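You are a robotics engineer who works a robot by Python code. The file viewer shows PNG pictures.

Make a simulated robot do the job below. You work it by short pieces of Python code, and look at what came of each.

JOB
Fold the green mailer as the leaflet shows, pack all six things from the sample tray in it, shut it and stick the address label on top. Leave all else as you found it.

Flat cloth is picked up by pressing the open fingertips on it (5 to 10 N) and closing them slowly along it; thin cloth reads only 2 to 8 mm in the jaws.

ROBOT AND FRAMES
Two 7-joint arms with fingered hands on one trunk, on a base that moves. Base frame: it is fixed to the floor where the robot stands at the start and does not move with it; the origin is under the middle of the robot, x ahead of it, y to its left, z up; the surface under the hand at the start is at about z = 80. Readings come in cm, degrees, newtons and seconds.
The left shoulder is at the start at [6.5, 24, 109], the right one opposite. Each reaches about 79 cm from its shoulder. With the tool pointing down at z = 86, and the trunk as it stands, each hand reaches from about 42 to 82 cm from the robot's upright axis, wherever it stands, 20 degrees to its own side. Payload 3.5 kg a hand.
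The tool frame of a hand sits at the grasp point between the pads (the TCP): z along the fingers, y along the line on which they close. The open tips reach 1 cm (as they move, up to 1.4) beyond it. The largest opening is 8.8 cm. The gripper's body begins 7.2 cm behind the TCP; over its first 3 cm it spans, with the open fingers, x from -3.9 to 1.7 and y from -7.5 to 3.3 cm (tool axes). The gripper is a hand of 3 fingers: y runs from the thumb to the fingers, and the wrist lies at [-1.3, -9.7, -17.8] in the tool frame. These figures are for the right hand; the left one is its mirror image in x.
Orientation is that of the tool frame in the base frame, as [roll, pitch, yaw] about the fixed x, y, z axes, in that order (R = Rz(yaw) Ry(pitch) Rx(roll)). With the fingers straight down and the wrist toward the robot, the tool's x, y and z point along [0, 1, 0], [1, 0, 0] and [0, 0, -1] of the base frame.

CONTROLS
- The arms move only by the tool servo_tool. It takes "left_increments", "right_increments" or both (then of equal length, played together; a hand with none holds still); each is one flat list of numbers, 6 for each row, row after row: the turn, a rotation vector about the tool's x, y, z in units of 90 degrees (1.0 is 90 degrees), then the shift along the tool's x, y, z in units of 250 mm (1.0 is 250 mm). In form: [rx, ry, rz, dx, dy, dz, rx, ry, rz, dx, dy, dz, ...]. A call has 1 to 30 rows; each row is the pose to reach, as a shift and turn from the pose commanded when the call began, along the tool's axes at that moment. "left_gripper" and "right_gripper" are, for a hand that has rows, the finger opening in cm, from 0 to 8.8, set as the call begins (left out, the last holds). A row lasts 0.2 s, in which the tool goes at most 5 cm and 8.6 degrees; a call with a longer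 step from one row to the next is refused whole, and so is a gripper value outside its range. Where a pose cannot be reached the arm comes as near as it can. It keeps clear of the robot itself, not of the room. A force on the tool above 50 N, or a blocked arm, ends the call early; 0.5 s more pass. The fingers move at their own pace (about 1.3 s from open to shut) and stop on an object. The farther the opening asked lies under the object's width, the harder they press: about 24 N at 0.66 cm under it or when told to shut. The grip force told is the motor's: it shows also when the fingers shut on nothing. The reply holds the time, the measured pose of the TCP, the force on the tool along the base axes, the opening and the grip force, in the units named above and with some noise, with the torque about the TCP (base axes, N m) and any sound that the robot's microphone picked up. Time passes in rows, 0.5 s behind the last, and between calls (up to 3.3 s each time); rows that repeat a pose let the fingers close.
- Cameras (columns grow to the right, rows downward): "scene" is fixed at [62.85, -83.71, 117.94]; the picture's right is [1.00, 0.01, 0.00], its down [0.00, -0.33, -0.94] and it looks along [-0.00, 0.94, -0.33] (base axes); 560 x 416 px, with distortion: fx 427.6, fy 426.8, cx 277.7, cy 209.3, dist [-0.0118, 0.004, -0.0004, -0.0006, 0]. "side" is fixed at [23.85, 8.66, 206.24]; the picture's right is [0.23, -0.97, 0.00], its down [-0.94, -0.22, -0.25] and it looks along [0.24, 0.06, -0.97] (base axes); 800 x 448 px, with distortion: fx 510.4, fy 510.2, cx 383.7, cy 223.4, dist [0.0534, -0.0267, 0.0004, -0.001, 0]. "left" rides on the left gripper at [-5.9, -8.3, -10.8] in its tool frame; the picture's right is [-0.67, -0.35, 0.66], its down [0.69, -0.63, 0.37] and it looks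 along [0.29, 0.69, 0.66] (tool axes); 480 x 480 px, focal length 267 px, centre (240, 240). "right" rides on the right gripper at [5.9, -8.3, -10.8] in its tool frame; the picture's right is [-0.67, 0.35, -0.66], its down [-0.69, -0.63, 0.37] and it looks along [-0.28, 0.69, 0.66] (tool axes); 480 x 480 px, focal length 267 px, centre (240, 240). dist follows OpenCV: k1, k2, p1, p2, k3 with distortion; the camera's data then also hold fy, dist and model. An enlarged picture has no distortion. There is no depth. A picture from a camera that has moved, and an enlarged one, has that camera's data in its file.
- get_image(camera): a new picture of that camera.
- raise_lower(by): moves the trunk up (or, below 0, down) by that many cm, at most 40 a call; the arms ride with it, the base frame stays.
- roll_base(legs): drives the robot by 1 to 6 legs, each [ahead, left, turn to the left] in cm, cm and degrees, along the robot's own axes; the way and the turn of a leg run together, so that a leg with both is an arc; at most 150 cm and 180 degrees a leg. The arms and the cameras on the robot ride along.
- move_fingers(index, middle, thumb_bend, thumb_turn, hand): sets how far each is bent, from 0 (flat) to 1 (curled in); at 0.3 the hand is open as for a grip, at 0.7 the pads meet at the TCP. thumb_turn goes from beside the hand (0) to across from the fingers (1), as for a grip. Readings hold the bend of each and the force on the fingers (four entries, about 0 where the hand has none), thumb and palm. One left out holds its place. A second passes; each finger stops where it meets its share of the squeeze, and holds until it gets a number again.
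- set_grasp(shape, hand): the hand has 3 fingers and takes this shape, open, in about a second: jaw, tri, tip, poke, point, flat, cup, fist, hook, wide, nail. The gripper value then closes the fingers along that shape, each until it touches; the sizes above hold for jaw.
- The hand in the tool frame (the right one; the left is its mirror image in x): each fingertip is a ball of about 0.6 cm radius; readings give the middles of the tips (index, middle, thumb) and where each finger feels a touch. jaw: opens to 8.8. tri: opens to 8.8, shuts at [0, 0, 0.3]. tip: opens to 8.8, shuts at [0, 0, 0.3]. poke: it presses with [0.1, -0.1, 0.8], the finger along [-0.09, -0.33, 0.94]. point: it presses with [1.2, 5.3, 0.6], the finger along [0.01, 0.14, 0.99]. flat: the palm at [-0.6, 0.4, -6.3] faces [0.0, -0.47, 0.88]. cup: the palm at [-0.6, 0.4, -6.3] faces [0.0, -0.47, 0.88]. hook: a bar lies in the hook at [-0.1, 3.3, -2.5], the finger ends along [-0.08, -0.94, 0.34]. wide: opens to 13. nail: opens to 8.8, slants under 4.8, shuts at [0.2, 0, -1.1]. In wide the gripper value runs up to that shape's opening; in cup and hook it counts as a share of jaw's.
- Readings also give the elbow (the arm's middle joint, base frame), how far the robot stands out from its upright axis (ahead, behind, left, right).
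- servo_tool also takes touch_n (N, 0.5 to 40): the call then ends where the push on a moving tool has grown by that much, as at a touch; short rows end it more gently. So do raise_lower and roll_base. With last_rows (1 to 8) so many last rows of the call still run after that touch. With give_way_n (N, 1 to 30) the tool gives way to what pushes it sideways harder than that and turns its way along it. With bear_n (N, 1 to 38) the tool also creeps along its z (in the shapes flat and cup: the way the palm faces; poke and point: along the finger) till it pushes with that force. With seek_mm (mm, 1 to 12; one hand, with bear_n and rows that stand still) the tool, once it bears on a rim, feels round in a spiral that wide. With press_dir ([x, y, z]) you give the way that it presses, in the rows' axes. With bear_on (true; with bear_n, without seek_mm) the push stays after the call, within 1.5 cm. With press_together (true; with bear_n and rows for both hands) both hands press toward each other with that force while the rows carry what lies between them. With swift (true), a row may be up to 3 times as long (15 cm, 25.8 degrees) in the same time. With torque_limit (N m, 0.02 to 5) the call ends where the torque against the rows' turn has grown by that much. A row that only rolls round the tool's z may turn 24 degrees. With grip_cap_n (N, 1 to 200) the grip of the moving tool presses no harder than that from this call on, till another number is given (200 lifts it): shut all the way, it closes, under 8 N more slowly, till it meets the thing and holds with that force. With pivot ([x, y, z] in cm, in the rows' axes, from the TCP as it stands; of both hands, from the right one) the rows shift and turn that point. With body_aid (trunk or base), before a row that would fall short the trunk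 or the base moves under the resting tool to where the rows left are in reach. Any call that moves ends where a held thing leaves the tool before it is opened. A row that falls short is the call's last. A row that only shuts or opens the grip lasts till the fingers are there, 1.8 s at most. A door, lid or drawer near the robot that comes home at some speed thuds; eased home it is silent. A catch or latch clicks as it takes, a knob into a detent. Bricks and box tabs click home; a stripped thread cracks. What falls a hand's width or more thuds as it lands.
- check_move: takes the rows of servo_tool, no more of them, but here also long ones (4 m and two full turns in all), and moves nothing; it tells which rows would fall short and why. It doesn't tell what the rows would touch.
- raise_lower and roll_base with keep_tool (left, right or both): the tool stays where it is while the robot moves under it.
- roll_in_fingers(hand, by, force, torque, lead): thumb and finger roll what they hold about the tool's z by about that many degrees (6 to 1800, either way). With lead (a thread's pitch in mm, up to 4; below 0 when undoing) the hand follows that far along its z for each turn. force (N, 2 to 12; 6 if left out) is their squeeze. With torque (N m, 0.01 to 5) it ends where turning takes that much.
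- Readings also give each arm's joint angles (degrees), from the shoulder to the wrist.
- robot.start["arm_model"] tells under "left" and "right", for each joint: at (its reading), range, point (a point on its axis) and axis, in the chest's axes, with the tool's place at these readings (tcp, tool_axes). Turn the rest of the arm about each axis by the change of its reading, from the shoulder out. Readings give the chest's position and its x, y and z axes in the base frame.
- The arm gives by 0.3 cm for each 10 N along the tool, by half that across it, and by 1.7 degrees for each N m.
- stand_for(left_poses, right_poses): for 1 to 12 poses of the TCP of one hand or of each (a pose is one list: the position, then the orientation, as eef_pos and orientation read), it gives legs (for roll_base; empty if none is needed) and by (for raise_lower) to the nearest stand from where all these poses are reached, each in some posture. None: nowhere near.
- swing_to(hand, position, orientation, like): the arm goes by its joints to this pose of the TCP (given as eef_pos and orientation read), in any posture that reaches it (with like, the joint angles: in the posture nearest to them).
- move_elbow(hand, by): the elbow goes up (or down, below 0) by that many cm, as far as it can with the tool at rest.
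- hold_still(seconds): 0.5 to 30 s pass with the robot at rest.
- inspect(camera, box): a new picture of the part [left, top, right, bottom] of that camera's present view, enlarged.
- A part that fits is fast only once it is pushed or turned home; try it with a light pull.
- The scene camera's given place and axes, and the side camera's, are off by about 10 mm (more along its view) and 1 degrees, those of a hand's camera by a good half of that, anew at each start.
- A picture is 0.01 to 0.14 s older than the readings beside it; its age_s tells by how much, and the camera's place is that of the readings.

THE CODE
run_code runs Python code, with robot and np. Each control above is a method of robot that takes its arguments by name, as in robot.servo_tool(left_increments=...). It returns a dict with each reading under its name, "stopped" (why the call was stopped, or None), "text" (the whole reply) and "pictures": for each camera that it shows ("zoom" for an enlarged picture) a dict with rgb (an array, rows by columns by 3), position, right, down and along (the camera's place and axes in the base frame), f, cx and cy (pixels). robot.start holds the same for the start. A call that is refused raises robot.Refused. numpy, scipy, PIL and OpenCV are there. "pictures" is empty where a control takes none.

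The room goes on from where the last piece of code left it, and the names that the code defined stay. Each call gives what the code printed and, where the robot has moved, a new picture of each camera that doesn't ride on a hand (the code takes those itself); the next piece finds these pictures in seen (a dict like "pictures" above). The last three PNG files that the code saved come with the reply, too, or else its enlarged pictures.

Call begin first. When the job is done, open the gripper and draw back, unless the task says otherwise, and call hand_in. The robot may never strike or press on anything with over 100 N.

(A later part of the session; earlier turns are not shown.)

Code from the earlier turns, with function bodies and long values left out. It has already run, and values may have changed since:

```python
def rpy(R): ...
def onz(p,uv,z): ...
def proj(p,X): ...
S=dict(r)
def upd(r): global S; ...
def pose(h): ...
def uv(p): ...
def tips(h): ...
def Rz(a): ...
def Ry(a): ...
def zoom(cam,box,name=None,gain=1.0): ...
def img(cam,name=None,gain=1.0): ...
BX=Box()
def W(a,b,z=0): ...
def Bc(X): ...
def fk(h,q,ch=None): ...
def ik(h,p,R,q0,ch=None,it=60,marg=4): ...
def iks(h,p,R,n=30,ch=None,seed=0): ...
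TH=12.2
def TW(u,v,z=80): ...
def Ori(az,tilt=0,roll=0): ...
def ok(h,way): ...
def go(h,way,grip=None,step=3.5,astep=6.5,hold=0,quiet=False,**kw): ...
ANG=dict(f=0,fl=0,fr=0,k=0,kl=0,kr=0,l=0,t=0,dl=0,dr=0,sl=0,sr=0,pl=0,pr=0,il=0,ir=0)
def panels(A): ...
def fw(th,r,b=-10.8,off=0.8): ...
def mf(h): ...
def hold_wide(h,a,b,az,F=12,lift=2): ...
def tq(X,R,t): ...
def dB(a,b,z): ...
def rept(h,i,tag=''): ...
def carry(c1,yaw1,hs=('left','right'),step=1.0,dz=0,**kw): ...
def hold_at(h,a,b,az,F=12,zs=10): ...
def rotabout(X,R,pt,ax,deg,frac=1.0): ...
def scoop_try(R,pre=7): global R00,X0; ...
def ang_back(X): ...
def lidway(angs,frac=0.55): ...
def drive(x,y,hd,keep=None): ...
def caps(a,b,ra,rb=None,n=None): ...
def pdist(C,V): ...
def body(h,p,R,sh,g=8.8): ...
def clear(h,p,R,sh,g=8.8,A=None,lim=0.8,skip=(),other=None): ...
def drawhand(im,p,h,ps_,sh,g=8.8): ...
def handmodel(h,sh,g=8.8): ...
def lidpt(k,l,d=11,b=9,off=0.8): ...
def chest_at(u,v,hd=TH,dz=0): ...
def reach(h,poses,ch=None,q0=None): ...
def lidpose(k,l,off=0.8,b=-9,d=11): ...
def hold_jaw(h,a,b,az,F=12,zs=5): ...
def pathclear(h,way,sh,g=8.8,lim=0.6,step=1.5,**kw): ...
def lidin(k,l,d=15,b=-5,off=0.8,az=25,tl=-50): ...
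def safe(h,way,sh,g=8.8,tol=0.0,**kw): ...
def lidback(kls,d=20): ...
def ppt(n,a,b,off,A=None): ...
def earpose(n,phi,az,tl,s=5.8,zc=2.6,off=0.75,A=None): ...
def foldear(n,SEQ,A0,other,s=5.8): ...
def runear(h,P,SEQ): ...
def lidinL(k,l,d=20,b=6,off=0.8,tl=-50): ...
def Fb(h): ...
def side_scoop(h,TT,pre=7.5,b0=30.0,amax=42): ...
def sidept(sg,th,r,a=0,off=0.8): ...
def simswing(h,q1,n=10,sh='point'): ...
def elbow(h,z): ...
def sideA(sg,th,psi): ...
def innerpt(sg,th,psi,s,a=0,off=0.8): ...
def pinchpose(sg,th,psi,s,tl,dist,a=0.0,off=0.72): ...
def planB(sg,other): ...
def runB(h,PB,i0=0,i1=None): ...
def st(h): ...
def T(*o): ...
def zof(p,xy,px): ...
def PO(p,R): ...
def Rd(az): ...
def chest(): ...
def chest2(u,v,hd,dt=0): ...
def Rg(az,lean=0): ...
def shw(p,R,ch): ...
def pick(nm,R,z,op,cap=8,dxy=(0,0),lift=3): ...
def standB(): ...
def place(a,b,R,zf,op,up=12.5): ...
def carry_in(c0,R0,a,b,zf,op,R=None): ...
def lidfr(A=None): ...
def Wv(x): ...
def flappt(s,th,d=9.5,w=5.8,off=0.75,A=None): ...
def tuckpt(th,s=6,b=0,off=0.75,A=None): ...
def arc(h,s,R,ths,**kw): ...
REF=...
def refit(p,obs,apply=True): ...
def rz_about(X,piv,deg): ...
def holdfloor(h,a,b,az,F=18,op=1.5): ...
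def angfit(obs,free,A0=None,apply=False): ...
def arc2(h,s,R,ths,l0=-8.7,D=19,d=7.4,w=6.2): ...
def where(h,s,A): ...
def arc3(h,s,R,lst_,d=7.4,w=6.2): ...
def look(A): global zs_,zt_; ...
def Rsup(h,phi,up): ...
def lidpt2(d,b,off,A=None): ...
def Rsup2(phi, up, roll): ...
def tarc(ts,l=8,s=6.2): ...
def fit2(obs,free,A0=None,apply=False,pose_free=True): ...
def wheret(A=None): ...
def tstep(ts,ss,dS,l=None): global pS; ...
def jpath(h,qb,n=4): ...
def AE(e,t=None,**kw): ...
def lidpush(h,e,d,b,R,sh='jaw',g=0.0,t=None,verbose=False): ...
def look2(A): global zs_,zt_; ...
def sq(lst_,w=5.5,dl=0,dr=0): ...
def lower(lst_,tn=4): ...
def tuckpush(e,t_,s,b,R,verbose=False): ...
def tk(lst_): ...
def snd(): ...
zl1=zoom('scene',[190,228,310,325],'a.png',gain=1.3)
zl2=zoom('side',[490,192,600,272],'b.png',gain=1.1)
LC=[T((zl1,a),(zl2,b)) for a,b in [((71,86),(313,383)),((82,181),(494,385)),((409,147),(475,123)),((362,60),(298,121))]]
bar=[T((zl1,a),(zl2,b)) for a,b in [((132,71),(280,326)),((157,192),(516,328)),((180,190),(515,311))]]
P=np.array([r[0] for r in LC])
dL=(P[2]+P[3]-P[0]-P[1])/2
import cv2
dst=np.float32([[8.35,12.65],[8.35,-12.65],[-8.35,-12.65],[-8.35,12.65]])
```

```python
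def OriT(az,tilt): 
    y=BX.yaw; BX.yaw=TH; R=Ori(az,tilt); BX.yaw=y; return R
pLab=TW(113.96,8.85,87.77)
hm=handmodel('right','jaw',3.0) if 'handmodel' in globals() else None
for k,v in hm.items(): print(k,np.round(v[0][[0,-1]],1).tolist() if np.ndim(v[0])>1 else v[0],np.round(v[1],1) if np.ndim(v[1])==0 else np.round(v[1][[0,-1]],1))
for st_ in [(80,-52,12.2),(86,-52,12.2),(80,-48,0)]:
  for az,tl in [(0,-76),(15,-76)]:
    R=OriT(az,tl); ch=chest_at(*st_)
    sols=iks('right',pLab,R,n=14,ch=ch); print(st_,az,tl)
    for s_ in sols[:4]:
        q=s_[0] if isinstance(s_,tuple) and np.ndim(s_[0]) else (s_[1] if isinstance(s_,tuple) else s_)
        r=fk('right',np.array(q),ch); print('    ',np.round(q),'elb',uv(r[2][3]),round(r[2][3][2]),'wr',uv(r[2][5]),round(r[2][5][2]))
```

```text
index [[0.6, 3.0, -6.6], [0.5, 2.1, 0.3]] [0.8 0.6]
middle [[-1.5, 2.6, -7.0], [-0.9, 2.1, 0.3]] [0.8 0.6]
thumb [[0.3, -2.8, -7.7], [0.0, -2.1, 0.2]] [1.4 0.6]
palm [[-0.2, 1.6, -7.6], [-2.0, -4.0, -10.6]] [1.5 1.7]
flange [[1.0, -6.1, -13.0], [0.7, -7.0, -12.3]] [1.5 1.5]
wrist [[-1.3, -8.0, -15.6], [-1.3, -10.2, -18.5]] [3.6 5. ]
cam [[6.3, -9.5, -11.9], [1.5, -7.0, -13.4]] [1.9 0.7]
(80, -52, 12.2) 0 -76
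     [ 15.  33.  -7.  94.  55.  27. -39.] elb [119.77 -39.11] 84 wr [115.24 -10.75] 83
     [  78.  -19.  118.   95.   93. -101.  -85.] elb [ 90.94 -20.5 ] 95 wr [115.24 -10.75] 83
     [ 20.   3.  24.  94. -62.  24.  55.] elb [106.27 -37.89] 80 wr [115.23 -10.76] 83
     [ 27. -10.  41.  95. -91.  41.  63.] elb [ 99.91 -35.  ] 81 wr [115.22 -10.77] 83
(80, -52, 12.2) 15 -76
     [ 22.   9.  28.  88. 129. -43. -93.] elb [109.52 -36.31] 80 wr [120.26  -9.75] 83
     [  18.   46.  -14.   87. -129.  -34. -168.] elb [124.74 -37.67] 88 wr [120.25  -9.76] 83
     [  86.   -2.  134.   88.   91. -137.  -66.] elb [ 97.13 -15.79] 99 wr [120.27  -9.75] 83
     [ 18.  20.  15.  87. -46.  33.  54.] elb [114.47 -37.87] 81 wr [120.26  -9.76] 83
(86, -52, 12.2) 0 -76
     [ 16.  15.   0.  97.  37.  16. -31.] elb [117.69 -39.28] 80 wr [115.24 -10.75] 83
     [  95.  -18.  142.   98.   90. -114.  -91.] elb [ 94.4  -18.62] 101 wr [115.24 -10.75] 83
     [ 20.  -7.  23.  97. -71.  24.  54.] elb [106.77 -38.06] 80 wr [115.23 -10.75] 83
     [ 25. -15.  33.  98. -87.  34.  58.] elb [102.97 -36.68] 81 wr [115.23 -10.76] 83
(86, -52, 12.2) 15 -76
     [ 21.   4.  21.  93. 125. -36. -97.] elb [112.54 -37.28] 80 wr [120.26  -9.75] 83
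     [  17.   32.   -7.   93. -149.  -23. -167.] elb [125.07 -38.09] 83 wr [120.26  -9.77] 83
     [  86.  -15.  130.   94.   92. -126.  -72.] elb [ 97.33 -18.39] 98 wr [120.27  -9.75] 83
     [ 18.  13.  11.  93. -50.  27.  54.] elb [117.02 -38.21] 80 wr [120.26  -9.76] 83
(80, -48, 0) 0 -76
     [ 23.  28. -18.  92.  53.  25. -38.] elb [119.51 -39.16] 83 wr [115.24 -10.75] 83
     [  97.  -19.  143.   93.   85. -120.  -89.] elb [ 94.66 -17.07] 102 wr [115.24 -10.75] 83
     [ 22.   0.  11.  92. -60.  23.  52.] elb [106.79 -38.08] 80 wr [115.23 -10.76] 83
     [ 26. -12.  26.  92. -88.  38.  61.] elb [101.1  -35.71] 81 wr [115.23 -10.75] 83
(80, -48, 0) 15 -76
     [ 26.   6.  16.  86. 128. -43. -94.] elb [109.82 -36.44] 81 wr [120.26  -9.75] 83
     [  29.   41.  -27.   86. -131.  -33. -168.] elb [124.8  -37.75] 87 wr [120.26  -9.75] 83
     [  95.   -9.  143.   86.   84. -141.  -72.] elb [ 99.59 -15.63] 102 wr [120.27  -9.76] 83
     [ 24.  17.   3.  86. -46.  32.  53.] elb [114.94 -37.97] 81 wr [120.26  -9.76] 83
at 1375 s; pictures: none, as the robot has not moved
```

```python
rng=np.array(robot.start['arm_model']['right']['range'])
def good(p,R,ch,n=16,seed=0):
    rs=np.random.RandomState(seed); out=[]
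    for i in range(n):
        q0_=np.array([rs.uniform(20,100),rs.uniform(20,90),rs.uniform(-80,0),100,rs.uniform(-60,140),-60,rs.uniform(-60,160)])
        q,e=ik('right',p,R,q0_,ch,it=80)
        if e<0.1:
            r=fk('right',q,ch); m=np.minimum(q-rng[:,0],rng[:,1]-q).min()
            if q[5]<-35 and m>15: out.append((np.round(q),np.round(uv(r[2][3])),round(r[2][3][2]),round(m)))
    return sorted(out,key=lambda o:-o[2])
for st_,dt in [((88,-48,12.2),0),((88,-48,12.2),-8),((80,-46,12.2),-8)]:
  for az,tl in [(0,-74),(-20,-74)]:
    R=OriT(az,tl); ch=chest2(*st_,dt); g=good(pLab,R,ch,n=10); print(st_,dt,az,tl)
    for o in g[:1]+g[-2:]: print('    ',o)
```

```text
(88, -48, 12.2) 0 0 -74
     (array([ 17.,  44., -30., 108., -70., -51., 130.]), array([131., -34.]), 87, 36)
     (array([ 14.,  38., -23., 107., -77., -43., 127.]), array([129., -36.]), 85, 37)
     (array([ 15.,  40., -25., 108., -74., -46., 128.]), array([130., -35.]), 85, 36)
(88, -48, 12.2) 0 -20 -74
     (array([  40.,   50.,  -61.,  107.,  -30., -106.,  138.]), array([132., -25.]), 92, 34)
     (array([ 20.,  31., -30., 106., -62., -70., 115.]), array([126., -33.]), 83, 38)
     (array([ 17.,  25., -25., 106., -68., -63., 112.]), array([123., -35.]), 82, 38)
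(88, -48, 12.2) -8 0 -74
     (array([ 28.,  65., -33., 129., -41., -70., 124.]), array([138., -29.]), 86, 15)
     (array([ 19.,  50., -18., 128., -47., -52., 107.]), array([134., -32.]), 79, 16)
     (array([ 18.,  46., -15., 128., -48., -47., 103.]), array([133., -33.]), 78, 16)
(88, -48, 12.2) -8 -20 -74
     (array([  58.,   65.,  -67.,  128.,   -8., -124.,  141.]), array([135., -19.]), 90, 16)
     (array([ 19.,  11.,  -8., 126., -58., -44.,  73.]), array([117., -34.]), 70, 18)
     (array([ 19.,  14., -10., 126., -57., -48.,  76.]), array([118., -34.]), 70, 18)
(80, -46, 12.2) -8 0 -74
     (array([  6.,  62.,  -7., 127., -54., -48., 127.]), array([131., -35.]), 85, 17)
     (array([  5.,  55.,  -3., 127., -56., -41., 121.]), array([129., -36.]), 82, 17)
     (array([  5.,  52.,  -1., 127., -56., -37., 117.]), array([128., -37.]), 81, 17)
(80, -46, 12.2) -8 -20 -74
at 1375 s; pictures: none, as the robot has not moved
```

```python
zc=zoom('side',[590,290,800,448],'a.png',gain=1.6)
ps=img('side')
for z in (0,40,60,80,90,100):
    print(z,[uv(onz(ps,q,z)) for q in [(625,349),(625,361),(650,365),(660,445),(775,326)]])
```

```text
0 [array([170.73, -11.25]), array([170.23, -15.75]), array([179.62, -17.05]), array([179.77, -45.52]), array([229.66,  -1.37])]
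40 [array([152.3 , -11.59]), array([151.9 , -15.22]), array([159.47, -16.27]), array([159.6 , -39.23]), array([199.82,  -3.63])]
60 [array([143.09, -11.76]), array([142.74, -14.96]), array([149.4 , -15.88]), array([149.51, -36.08]), array([184.91,  -4.75])]
80 [array([133.88, -11.93]), array([133.58, -14.69]), array([139.33, -15.49]), array([139.42, -32.94]), array([169.99,  -5.88])]
90 [array([129.27, -12.02]), array([128.99, -14.56]), array([134.29, -15.29]), array([134.38, -31.36]), array([162.54,  -6.44])]
100 [array([124.67, -12.1 ]), array([124.41, -14.43]), array([129.26, -15.09]), array([129.34, -29.79]), array([155.08,  -7.01])]
at 1375 s; pictures: a.png
```

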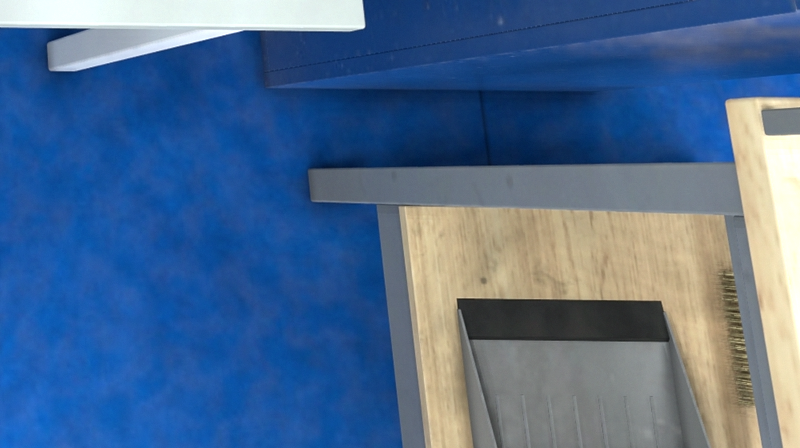

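```python
t=TW(88,-49); drive(t[0],t[1],TH); print(uv(pose('right')[0]),uv(pose('left')[0]),S['right_joint angles'])
RLb=OriT(-12,-74); fw=TW(0,1,0)-TW(0,0,0); rt=TW(1,0,0)-TW(0,0,0)
way=[(TW(110,8,102),OriT(25,-30)),(TW(114,6,97),OriT(0,-55)),(TW(114,3,90),RLb),(pLab-5*fw,RLb),(pLab,RLb)]
reach('right',way); print(ok('right',way))
```

```text
[-8.76, -10.86, 12.4] None
[107.27   2.18] [57.08  1.78] [56.4, 63.5, -17.9, 106.1, 125.4, -89.5, 4.6]
right err 0.0 [ 43.  62. -11. 120.  70. -68.  45.] elb [136. -25.] 99.0 sh-wr 34
right err 0.0 [ 18.  36.  -6. 132.   3. -56.  59.] elb [129. -35.] 85.0 sh-wr 29
right err 0.0 [  1.   0.  -2. 119. -98. -16. 100.] elb [112. -45.] 79.0 sh-wr 35
right err 0.0 [   2.    5.   -5.  114. -103.  -23.  112.] elb [115. -44.] 79.0 sh-wr 37
right err 0.0 [  11.    5.   -3.  105. -102.  -23.  113.] elb [115. -39.] 79.0 sh-wr 40
True
at 1378 s; pictures: scene, side
```

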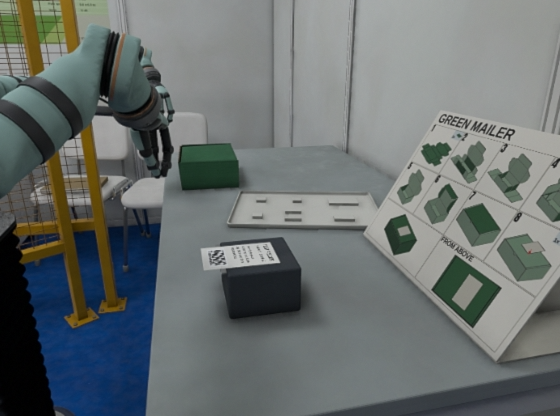

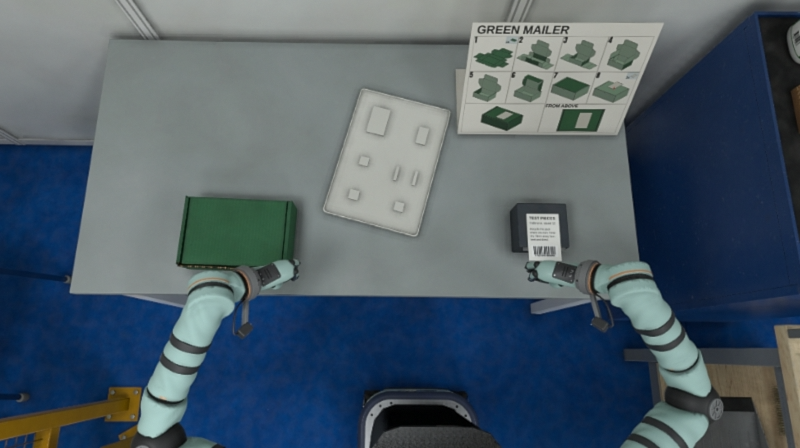

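```python
def jp(): print(S['right_joint angles'],uv(np.array(S['right_elbow'])),S['right_elbow'][2])
go('right',[(TW(112,13,102),OriT(25,-35))],quiet=True); jp()
go('right',[(TW(114,13,101),OriT(8,-50))],quiet=True); jp()
elbow('right',104); jp()
go('right',[(TW(114,12,99),OriT(0,-62))],quiet=True); jp()
RLb=OriT(0,-74)
reach('right',[(TW(114,10,97),RLb),(TW(114,4,93),RLb),(pLab-5*fw,RLb),(pLab,RLb)])
```

```text
[43.5, 54.0, -6.3, 110.0, 69.6, -62.1, 29.8] [133.76 -24.12] 95.98
[32.6, 37.7, -0.1, 118.8, 31.1, -57.6, 41.2] [128.75 -27.11] 87.99
right elbow [138.63 -26.87] 104.31 [46.8, 75.2, -35.9, 119.8, 11.0, -51.3, 96.5]
[46.8, 75.2, -35.9, 119.8, 11.0, -51.3, 96.5] [138.63 -26.87] 104.31
[36.4, 63.4, -32.5, 121.0, -14.2, -61.6, 106.4] [136.52 -27.93] 97.23
right err 0.0 [ 28.  56. -33. 117. -43. -59. 120.] elb [135. -30.] 93.0 sh-wr 36
right err 0.0 [ 17.  57. -34. 123. -53. -64. 125.] elb [136. -35.] 91.0 sh-wr 33
right err 0.0 [ 15.  52. -37. 115. -64. -64. 134.] elb [135. -36.] 89.0 sh-wr 36
right err 0.0 [ 23.  50. -38. 106. -63. -60. 135.] elb [133. -33.] 89.0 sh-wr 40
at 1385 s; pictures: scene, side
```

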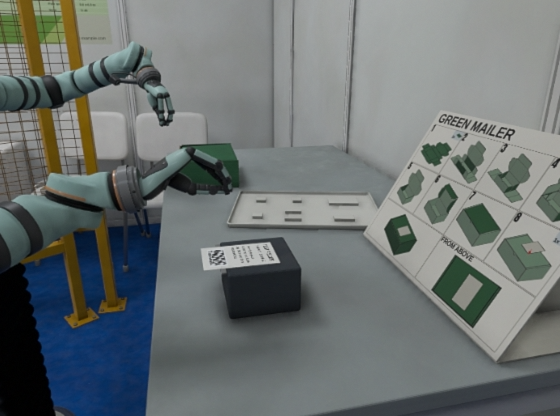

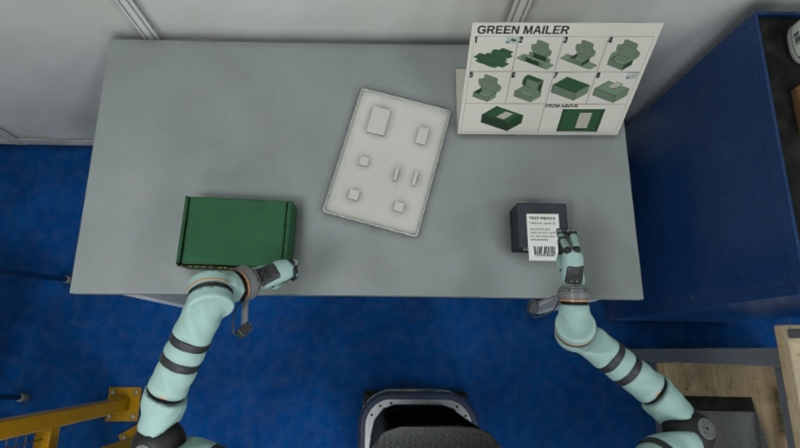

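```python
RLb=OriT(0,-84); pLab=TW(113.96,8.72,87.8)
way=[(TW(114,8,96),OriT(0,-74)),(TW(114,4,92),RLb),(pLab-4*fw,RLb)]
go('right',way,grip=2.5,step=2,hold=2); jp()
go('right',[(pLab,RLb)],step=0.8,touch_n=3,hold=1); jp(); print([np.r_[uv(t_),t_[2]] for t_ in tips('right')],S['right_contact_force'])
zoom('scene',[150,215,270,305],'a.png',gain=1.4); zoom('side',[490,192,600,302],'b.png',gain=1.1); img('right','c.png')
```

```text
[17.6, 49.5, -39.7, 106.7, -76.0, -71.2, 147.7] [133.36 -35.17] 88.19
[23.8, 46.9, -39.6, 99.2, -76.2, -67.8, 149.0] [131.81 -32.42] 88.03
[array([113.53,   9.41,  89.52]), array([114.96,   9.38,  89.5 ]), array([113.88,   8.83,  85.87])] [0.6, -0.3, 0.0]
at 1389 s; pictures: scene, side, a.png, b.png, c.png
```

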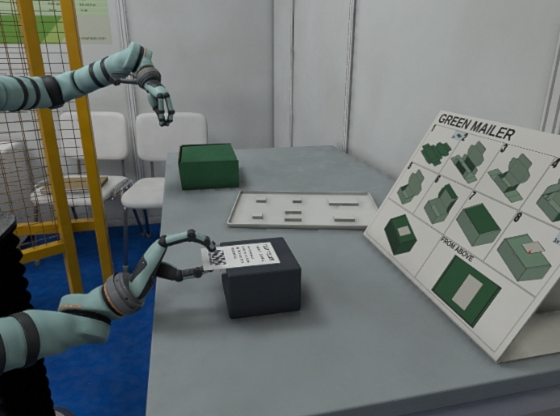

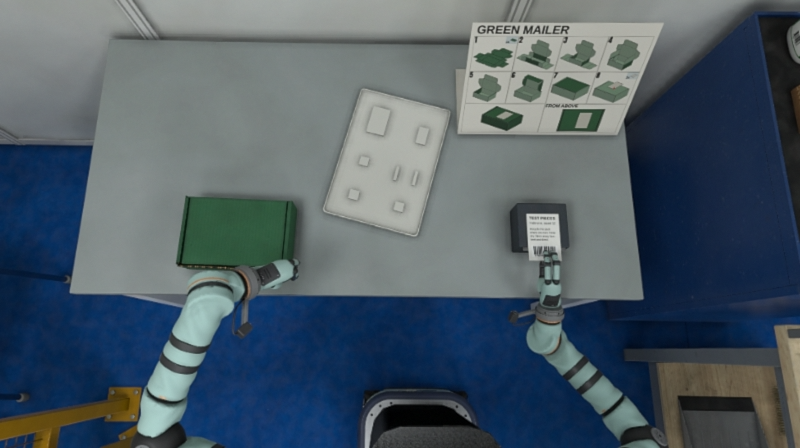

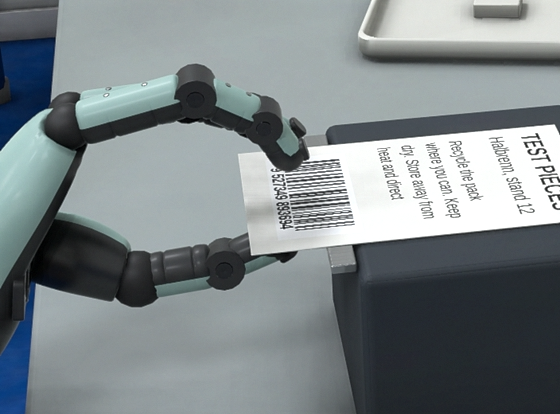

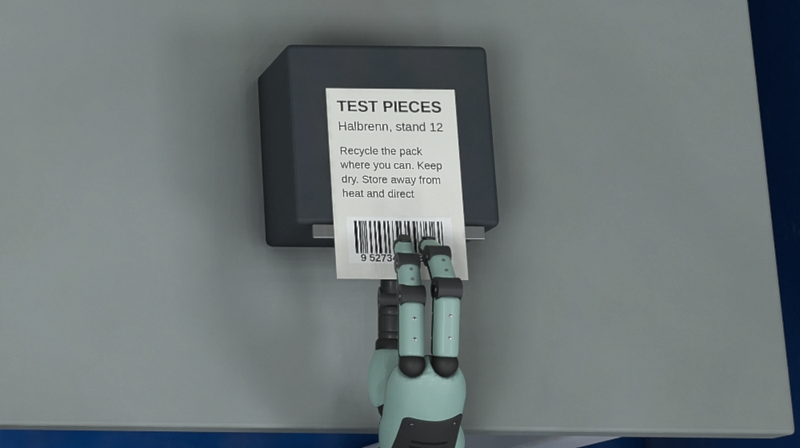

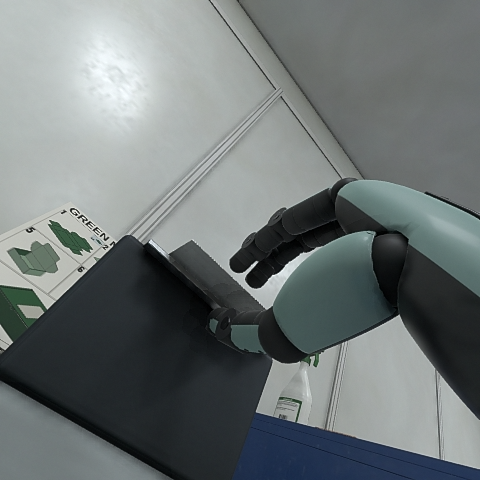

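```python
go('right',[(pLab,RLb)],grip=0,grip_cap_n=10,hold=12,quiet=True); print(S['right_grip_width'],S['right_finger forces'],S['right_contact_force'],S['right_fingertips'],S['stopped'])
zoom('scene',[150,215,310,325],'c.png',gain=1.4)
go('right',[(pLab+[0,0,0.5]-0.2*fw,RLb)],step=0.12,hold=2,touch_n=5,quiet=True); print(S['right_grip_width'],S['right_finger forces'],S['right_contact_force'],S['stopped'])
zoom('scene',[150,215,310,325],'a.png',gain=1.4); zoom('side',[490,192,600,302],'b.png',gain=1.1)
```

```text
0.01 [6.7, 2.2, 0.0, 0.0, 8.7, 0.0] [-0.4, -0.7, 0.6] [[0.48, 0.17, 0.26], [-0.78, 0.46, 0.26], [-0.03, -0.63, 0.19]] None
0.01 [6.6, 2.2, 0.0, 0.1, 8.6, 0.1] [0.2, 0.0, 0.4] None
at 1393 s; pictures: scene, side, c.png, a.png, b.png
```

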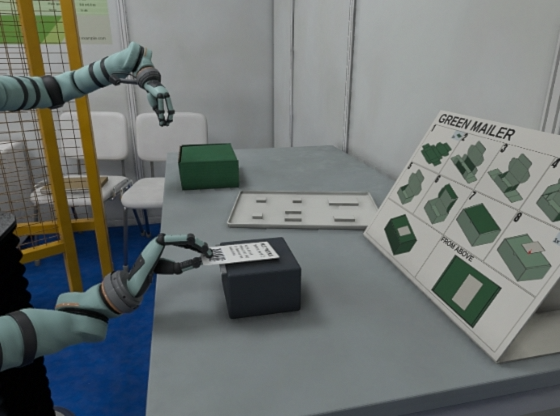

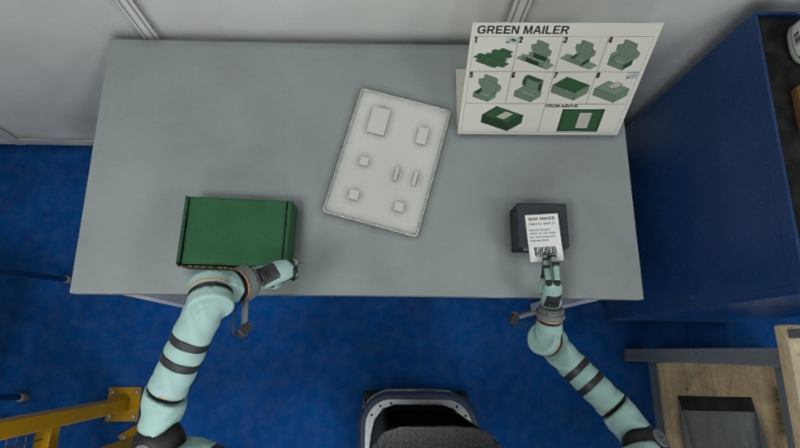

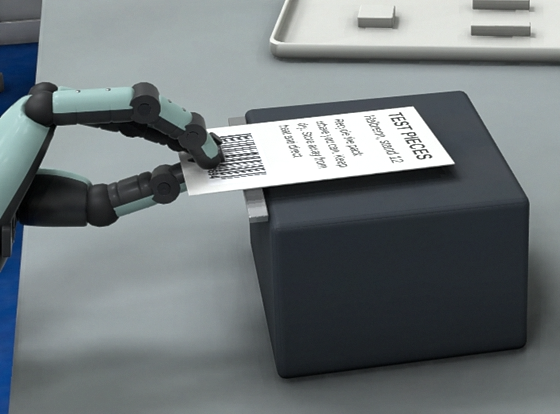

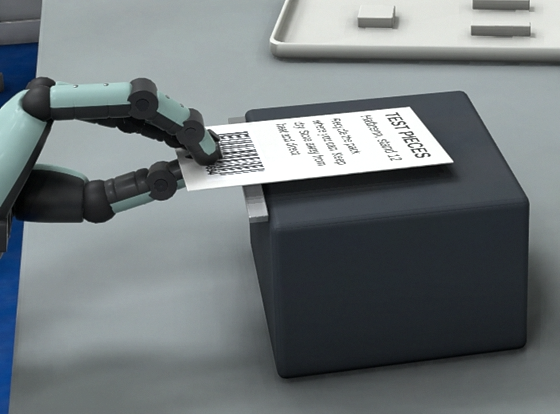

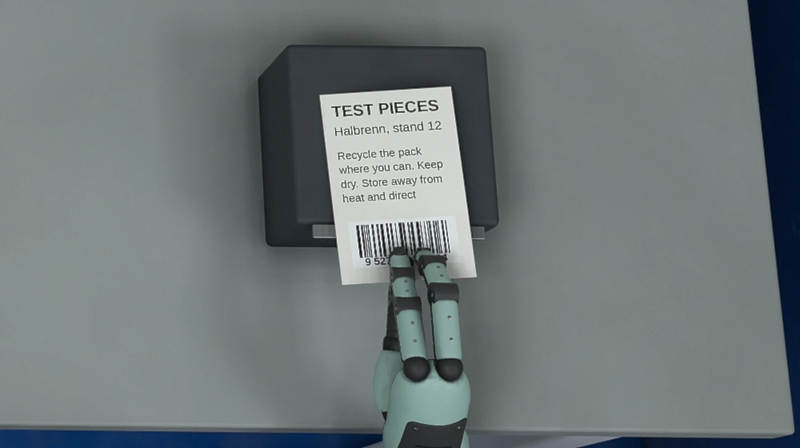

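```python
go('right',[(pLab+[0,0,4]-0.5*fw,RLb)],step=0.7,hold=3,quiet=True); print(S['right_grip_width'],S['right_finger forces'],S['stopped'])
zl1=zoom('scene',[185,205,295,287],'a.png',gain=1.2); zl2=zoom('side',[500,197,600,277],'b.png',gain=1.1)
Pq=[pose('right') for _ in range(1)]; print(Pq[0][0],rpy(Pq[0][1]),rpy(RLb))
```

```text
0.01 [6.4, 2.8, 0.0, 0.0, 9.4, 0.0] None
[ 52.68 -23.83  91.77] [ 96.3   0.1 102.2] [ 96.    0.  102.2]
at 1395 s; pictures: scene, side, a.png, b.png
```

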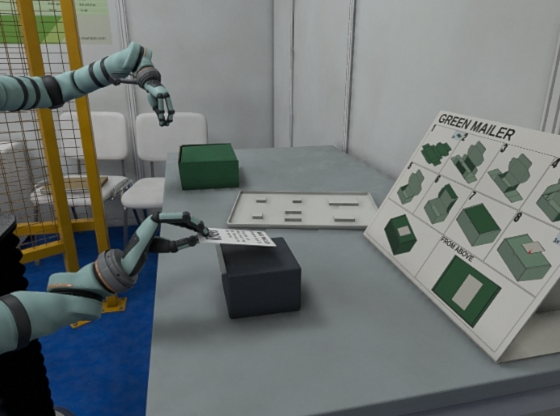

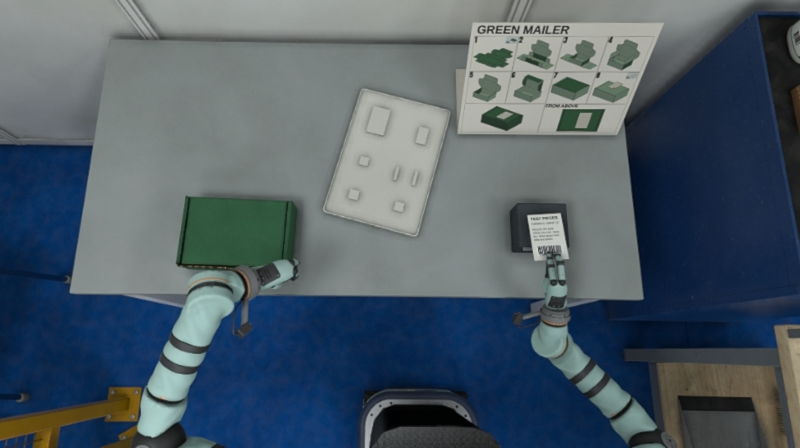

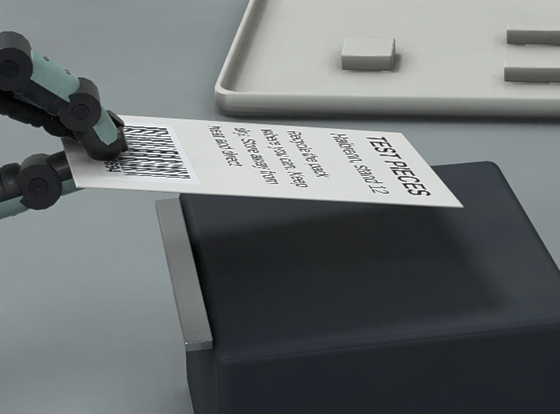

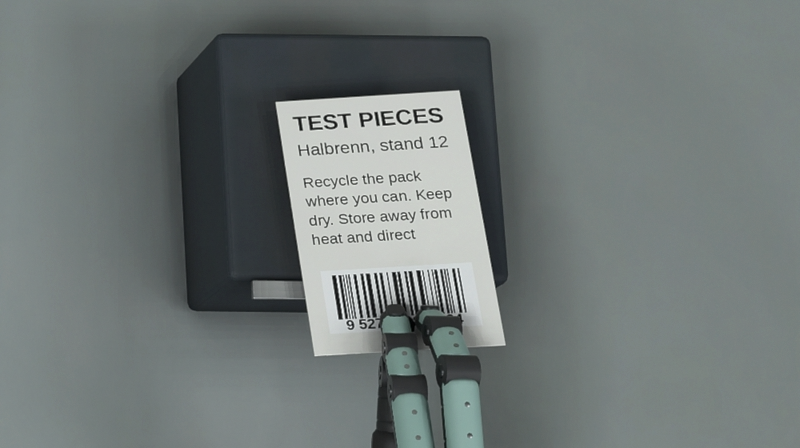

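```python
from scipy.optimize import least_squares
from scipy.spatial.transform import Rotation as Rot_
LCn=np.array([[-5.68,3.81,0],[-5.68,-3.81,0],[5.68,-3.81,0],[5.68,3.81,0]])  # NL,NR,FR,FL in label frame (x along, y left)
def labfit(obs,c0,R0):
    def f(x):
        R=Rot_.from_rotvec(x[3:]).as_matrix()@R0; r=[]
        for p,i,q in obs:
            X=c0+x[:3]+R@LCn[i]; r+=list((np.ravel(proj(p,X))-np.array(q))*np.linalg.norm(X-np.array(p['position']))/p['f'])
        return r
    s=least_squares(f,np.zeros(6)); R=Rot_.from_rotvec(s.x[3:]).as_matrix()@R0; print('res',np.round(s.fun,2)); return c0+s.x[:3],R
cL,RLab=labfit([(zl2,0,(314,356)),(zl2,1,(506,346)),(zl2,2,(459,90)),(zl2,3,(276,101)),(zl1,1,(77,187)),(zl1,2,(463,207)),(zl1,3,(401,133))],TW(114,13,91),Rz(TH))
print(uv(cL),cL[2],rpy(Rz(-TH)@RLab))
pH=pLab+[0,0,4]-0.5*fw; RH=RLb
cT=RH.T@(cL-pH); RT_=RH.T@RLab; print('label in tool',cT,RT_)
print('tips in label frame',[RLab.T@(t_-cL) for t_ in tips('right')])
```

```text
res [ 0.02 -0.08 -0.01 -0.14  0.02 -0.09 -0.03 -0.03 -0.2   0.06 -0.06  0.   -0.08  0.03]
[113.82  12.99] 90.9293872314872 [-5.9   9.61  2.25]
label in tool [ 0.14 -0.37  4.83] [[ 0.04  0.99  0.11]
 [-0.06 -0.11  0.99]
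 [ 1.   -0.05  0.06]]
tips in label frame [array([-4.53,  0.5 ,  0.28]), array([-4.6 , -0.88,  0.42]), array([-4.44,  0.08, -0.35])]
at 1395 s; pictures: none, as the robot has not moved
```

```python
zs_=zoom('scene',[168,120,248,195]); zt_=zoom('side',[160,185,310,290])
ANG.update(t=90,dl=90,dr=90,l=90)
A1=fit2([(zs_,REF['fr0'],0,(137,387)),(zs_,REF['br0'],0,(451,371)),(zt_,REF['fr0'],0,(637,376)),(zt_,REF['br0'],0,(661,102)),(zt_,REF['tl_f'],0,(150,335)),(zt_,REF['tl_b'],0,(191,46)),
 (zt_,'l',0,(210,53)),(zt_,'l',3,(618,70)),(zt_,'l',1,(175,332)),(zt_,'l',2,(594,351)),(zs_,'l',1,(139,148)),(zs_,'l',3,(440,218))],('k','l'),apply=True)
print(panels(ANG)['l'])
H,u,n=lidfr()
def lidz(a): return H[2]+(a-H[0])*u[2]/u[0]+0.11
def laypose(beta,gap=0.1,da=0.0,db=0.0):
    RL_=Rz(BX.yaw)@Ry(beta); far=W(5.68+da,-1.95+db,lidz(5.68)+gap); c=far-RL_@np.array([5.68,0,0])
    Rh=RL_@RT_.T; return (c-Rh@cT,Rh)
for beta in (6,9,12,15,18):
    p,R=laypose(beta); print(beta,Bc(p),clear('right',p,R,'jaw',0.0,lim=1.0))
```

```text
{'k': 91.7, 'l': 89.5} c [42.64 48.88 80.  ] uv [40.76 13.82] yaw 10.8 res [-0.19  0.2   0.08  0.12 -0.04  0.08  0.05  0.   -0.02 -0.27 -0.06  0.05  0.05  0.04 -0.12 -0.1   0.1   0.01 -0.03 -0.2  -0.16  0.01 -0.09 -0.07]
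[[  7.91  11.45   8.25]
 [ -7.94  11.45   7.91]
 [ -7.94 -11.45   7.91]
 [  7.91 -11.45   8.25]]
6 [-4.78 -1.91  9.58] [(-4.8, 'wrist', 'table'), (-1.0, 'thumb', 'f'), (-0.9, 'thumb', 'l'), (-0.8, 'thumb', 't'), (-0.6, 'cam', 'table'), (0.6, 'flange', 'table')]
9 [-4.71 -1.91 10.12] [(-3.3, 'wrist', 'table'), (-1.0, 'thumb', 'f'), (-0.7, 'thumb', 'l'), (-0.7, 'thumb', 't'), (0.6, 'cam', 'table')]
12 [-4.6  -1.91 10.66] [(-1.7, 'wrist', 'table'), (-0.5, 'thumb', 'f'), (-0.1, 'thumb', 'l'), (-0.1, 'thumb', 't')]
15 [-4.47 -1.91 11.2 ] [(-0.1, 'wrist', 'table'), (0.3, 'thumb', 'f'), (0.7, 'thumb', 'l'), (0.7, 'thumb', 't')]
18 [-4.31 -1.91 11.73] []
at 1395 s; pictures: 1916_zoom.png, 1917_zoom.png
```

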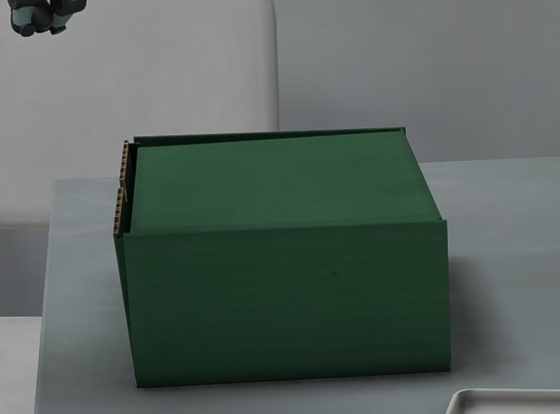

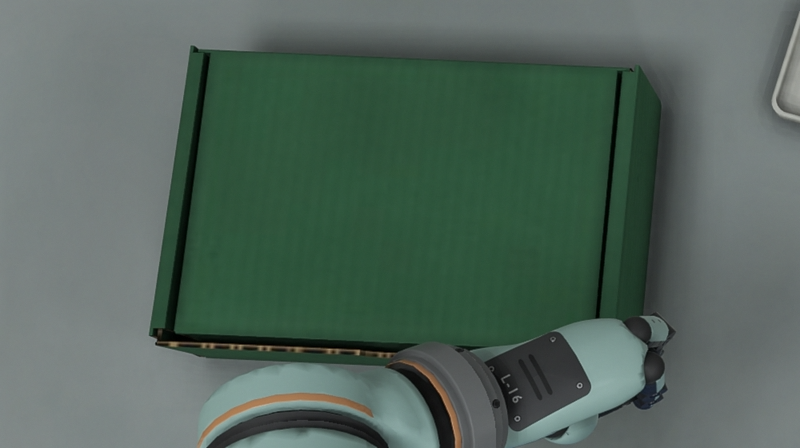

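```python
pLay,RLay=laypose(16)
way=[(TW(113,9,99),RLay),(TW(86,10,99),RLay)]
reach('right',way); reach('right',[(pLay+[0,0,3],RLay),(pLay,RLay)],ch=chest_at(50,-49))
go('left',[(TW(52,6,104),Ori(-50,-10))],quiet=True)
go('right',way,step=2.5,astep=4); jp(); print(S['right_finger forces'],S['stopped'])
t=TW(50,-49); drive(t[0],t[1],TH); print(uv(pose('right')[0]),uv(pose('left')[0]),uv(np.array(S['left_elbow'])))
go('right',[(pLay+[0,0,5],RLay),(pLay+[0,0,2.5],RLay)],step=1.5,hold=3); jp(); print(S['right_finger forces'],S['stopped'])
zl1=zoom('scene',[160,110,250,190],'a.png',gain=1.3); zl2=zoom('side',[160,185,310,290],'b.png',gain=1.1)
```

```text
right err 0.0 [ 27.  47. -28. 120. -44. -64. 114.] elb [132. -31.] 89.0 sh-wr 35
right err 0.0 [ 49.   6. -47.  94. -53. -82. 106.] elb [110. -22.] 86.0 sh-wr 44
right err 0.0 [ 47.  -4. -48.  79. -65. -80. 115.] elb [ 66. -24.] 85.0 sh-wr 49
right err 0.0 [ 46.  -5. -49.  74. -68. -81. 121.] elb [ 66. -25.] 85.0 sh-wr 50
[48.8, 6.9, -47.7, 95.1, -52.5, -82.1, 106.2] [110.02 -21.37] 85.58
[6.4, 2.6, 0.0, 0.0, 8.9, 0.0] None
[-17.0, 25.99, 12.1] None
[48.04 10.13] [14.01  6.25] [ -0.94 -27.05]
[50.6, -0.8, -53.7, 79.7, -56.1, -87.9, 118.4] [ 67.96 -22.12] 86.08
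[5.6, 2.6, 0.0, 0.0, 8.3, 0.1] None
at 1405 s; pictures: scene, side, a.png, b.png
```

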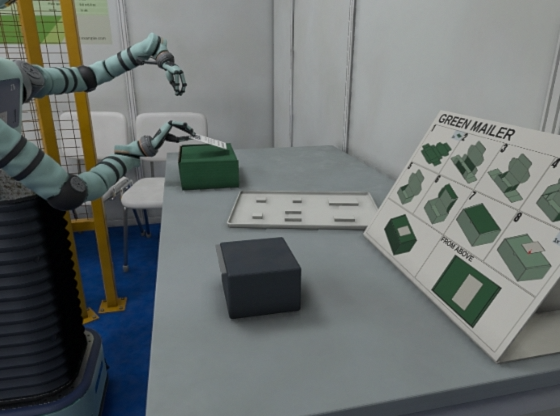

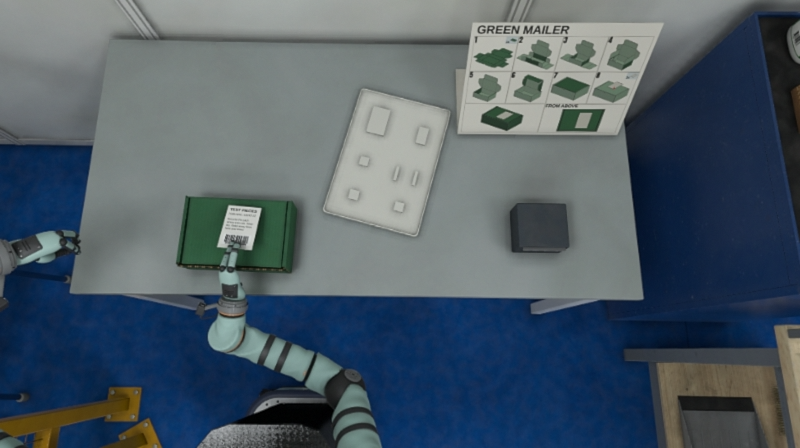

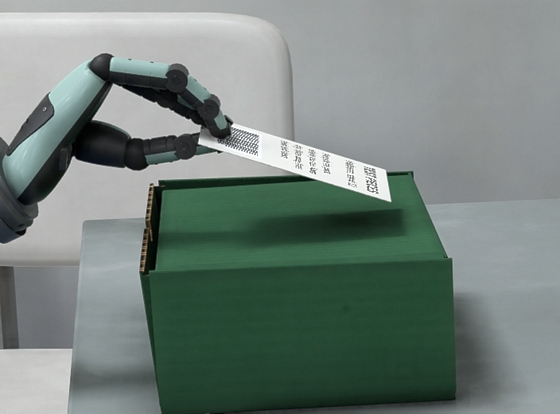

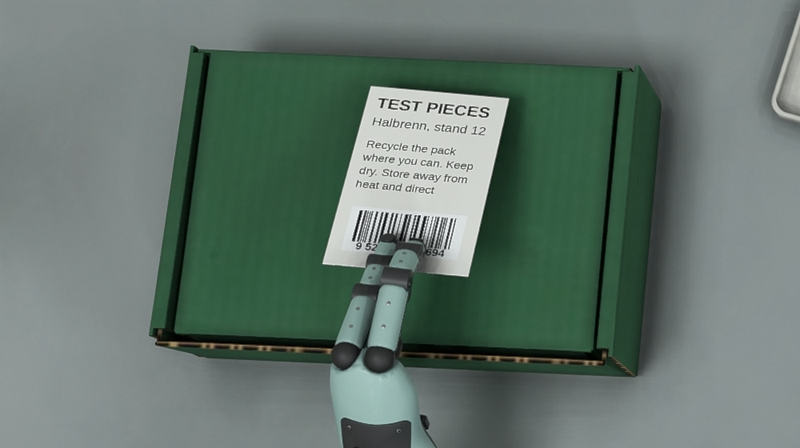

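```python
cL,RLab=labfit([(zl2,0,(322,264)),(zl2,1,(469,277)),(zl2,2,(509,98)),(zl2,3,(371,86)),(zl1,1,(198,143)),(zl1,2,(391,202)),(zl1,3,(386,170))],W(0,-2,12),Rz(BX.yaw)@Ry(16))
print(Bc(cL),rpy(Rz(-BX.yaw)@RLab),[Bc(cL+RLab@c_) for c_ in LCn])
pH=pLay+[0,0,2.5]; cT=RLay.T@(cL-pH); RT_=RLay.T@RLab; print(cT)
for beta in (10,12,14,16):
    p,R=laypose(beta); print(beta,Bc(p),clear('right',p,R,'jaw',0.0,lim=1.2), 'thumb joint z', )
# real thumb underside from the scene picture
for nm,q in [('thumb joint bottom',(187,159)),('thumb base bottom',(135,169)),('thumb tip',(212,152))]:
    zs=[(abs(np.ravel(proj(zl1,W(a,-2,z)))-np.array(q)).sum(),a,z) for a in np.arange(-14,-2,0.1) for z in np.arange(8,16,0.1)]; print(nm,np.round(min(zs),1))
```

```text
res [ 0.03 -0.06 -0.02 -0.09  0.01 -0.03 -0.02 -0.04 -0.09  0.05 -0.05 -0.02 -0.07  0.03]
[ 0.22 -2.17 12.3 ] [ 2.62 19.02 -1.53] [array([-4.99,  1.78, 14.31]), array([-5.31, -5.83, 13.98]), array([ 5.43, -6.12, 10.28]), array([ 5.74,  1.49, 10.61])]
[-0.09 -0.52  4.88]
10 [-4.75 -1.82 10.22] [(-3.9, 'wrist', 'table'), (-1.0, 'thumb', 'f'), (-0.7, 'thumb', 'l'), (-0.7, 'thumb', 't'), (-0.1, 'cam', 'table')] thumb joint z
12 [-4.68 -1.82 10.58] [(-2.8, 'wrist', 'table'), (-0.8, 'thumb', 'f'), (-0.3, 'thumb', 'l'), (-0.3, 'thumb', 't'), (0.7, 'cam', 'table')] thumb joint z
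14 [-4.6  -1.82 10.94] [(-1.8, 'wrist', 'table'), (-0.3, 'thumb', 'f'), (0.1, 'thumb', 'l'), (0.1, 'thumb', 't')] thumb joint z
16 [-4.5  -1.82 11.3 ] [(-0.7, 'wrist', 'table'), (0.2, 'thumb', 'f'), (0.6, 'thumb', 'l'), (0.6, 'thumb', 't')] thumb joint z
thumb joint bottom [ 1.2 -6.  12.4]
thumb base bottom [ 1.7 -9.  12. ]
thumb tip [ 0.4 -4.5 12.8]
at 1405 s; pictures: none, as the robot has not moved
```

```python
pLay,RLay=laypose(15,gap=0.1,da=0.1)
go('right',[(pLay+[0,0,2.5],RLay),(pLay+[0,0,0.6],RLay)],step=0.6,astep=2,hold=3,touch_n=3); print(S['right_finger forces'],S['right_contact_force'])
zl1=zoom('scene',[165,120,245,180],'a.png',gain=1.3); zl2=zoom('side',[160,185,310,290],'b.png',gain=1.1)
for p_ in (zl1,zl2): print([np.round(np.ravel(proj(p_,pLay+[0,0,0.6]+RLay@(cT+RT_@c_)))) for c_ in LCn])
```

```text
[6.2, 2.6, 0.1, 0.1, 8.9, 0.1] [-0.8, -0.3, -0.3]
[array([174., 136.]), array([175., 170.]), array([435., 226.]), array([421., 191.])]
[array([334., 275.]), array([477., 280.]), array([509.,  97.]), array([372.,  92.])]
at 1408 s; pictures: scene, side, a.png, b.png
```

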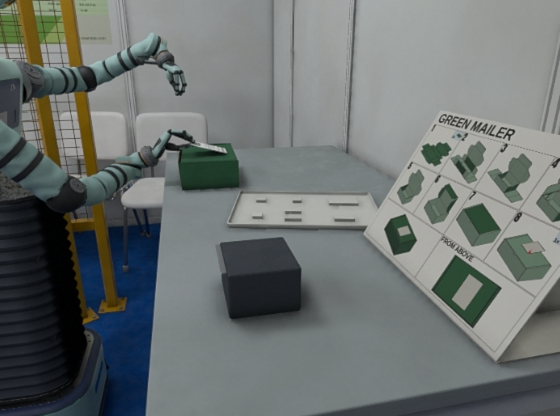

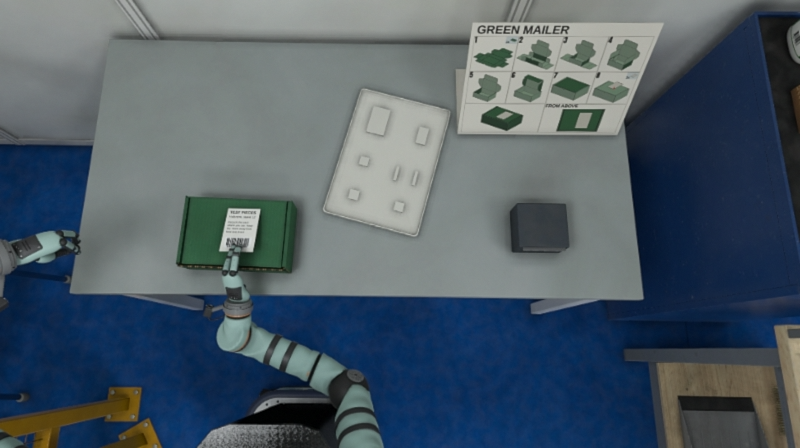

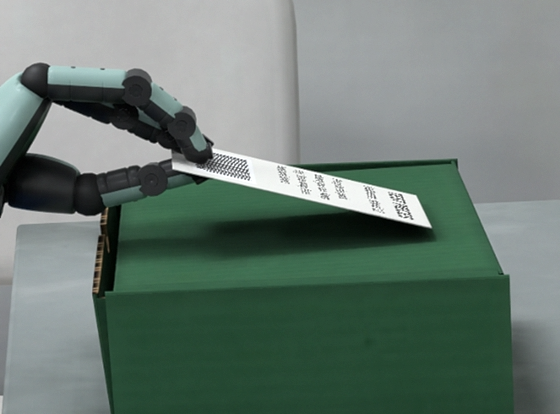

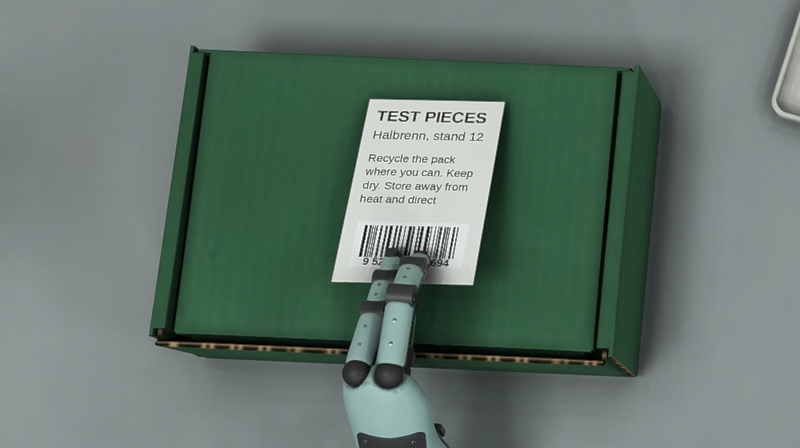

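```python
pLay=pLay+(W(0.25,-0.1,0)-W(0,0,0))
go('right',[(pLay+[0,0,0.6],RLay),(pLay+[0,0,-0.05],RLay)],step=0.2,hold=3,touch_n=3); print(S['right_finger forces'],S['right_contact_force'],S['right_bend'],S['right_fingertips'])
zl0=zoom('scene',[165,120,245,180],'c.png',gain=1.3)
upd(robot.move_fingers(hand='right',index=0.56,middle=0.56)); print(S['right_finger forces'],S['right_contact_force'],S['right_bend'],S['right_fingertips'])
zl1=zoom('scene',[165,120,245,180],'a.png',gain=1.3); zl2=zoom('side',[160,185,310,290],'b.png',gain=1.1)
```

```text
[6.4, 2.6, 0.0, 0.1, 8.8, 0.0] [-0.3, 0.1, 0.7] [0.7, 0.71, 0.7, 1.0] [[0.59, 0.18, 0.4], [-0.86, 0.42, 0.3], [0.01, -0.45, 0.22]]
[0.0, 0.0, 0.0, 0.0, 0.1, 0.1] [0.4, 0.2, 0.4] [0.59, 0.61, 0.71, 1.0] [[0.47, 1.19, 0.64], [-0.92, 1.59, 0.33], [0.1, -0.49, 0.13]]
at 1411 s; pictures: scene, side, c.png, a.png, b.png
```

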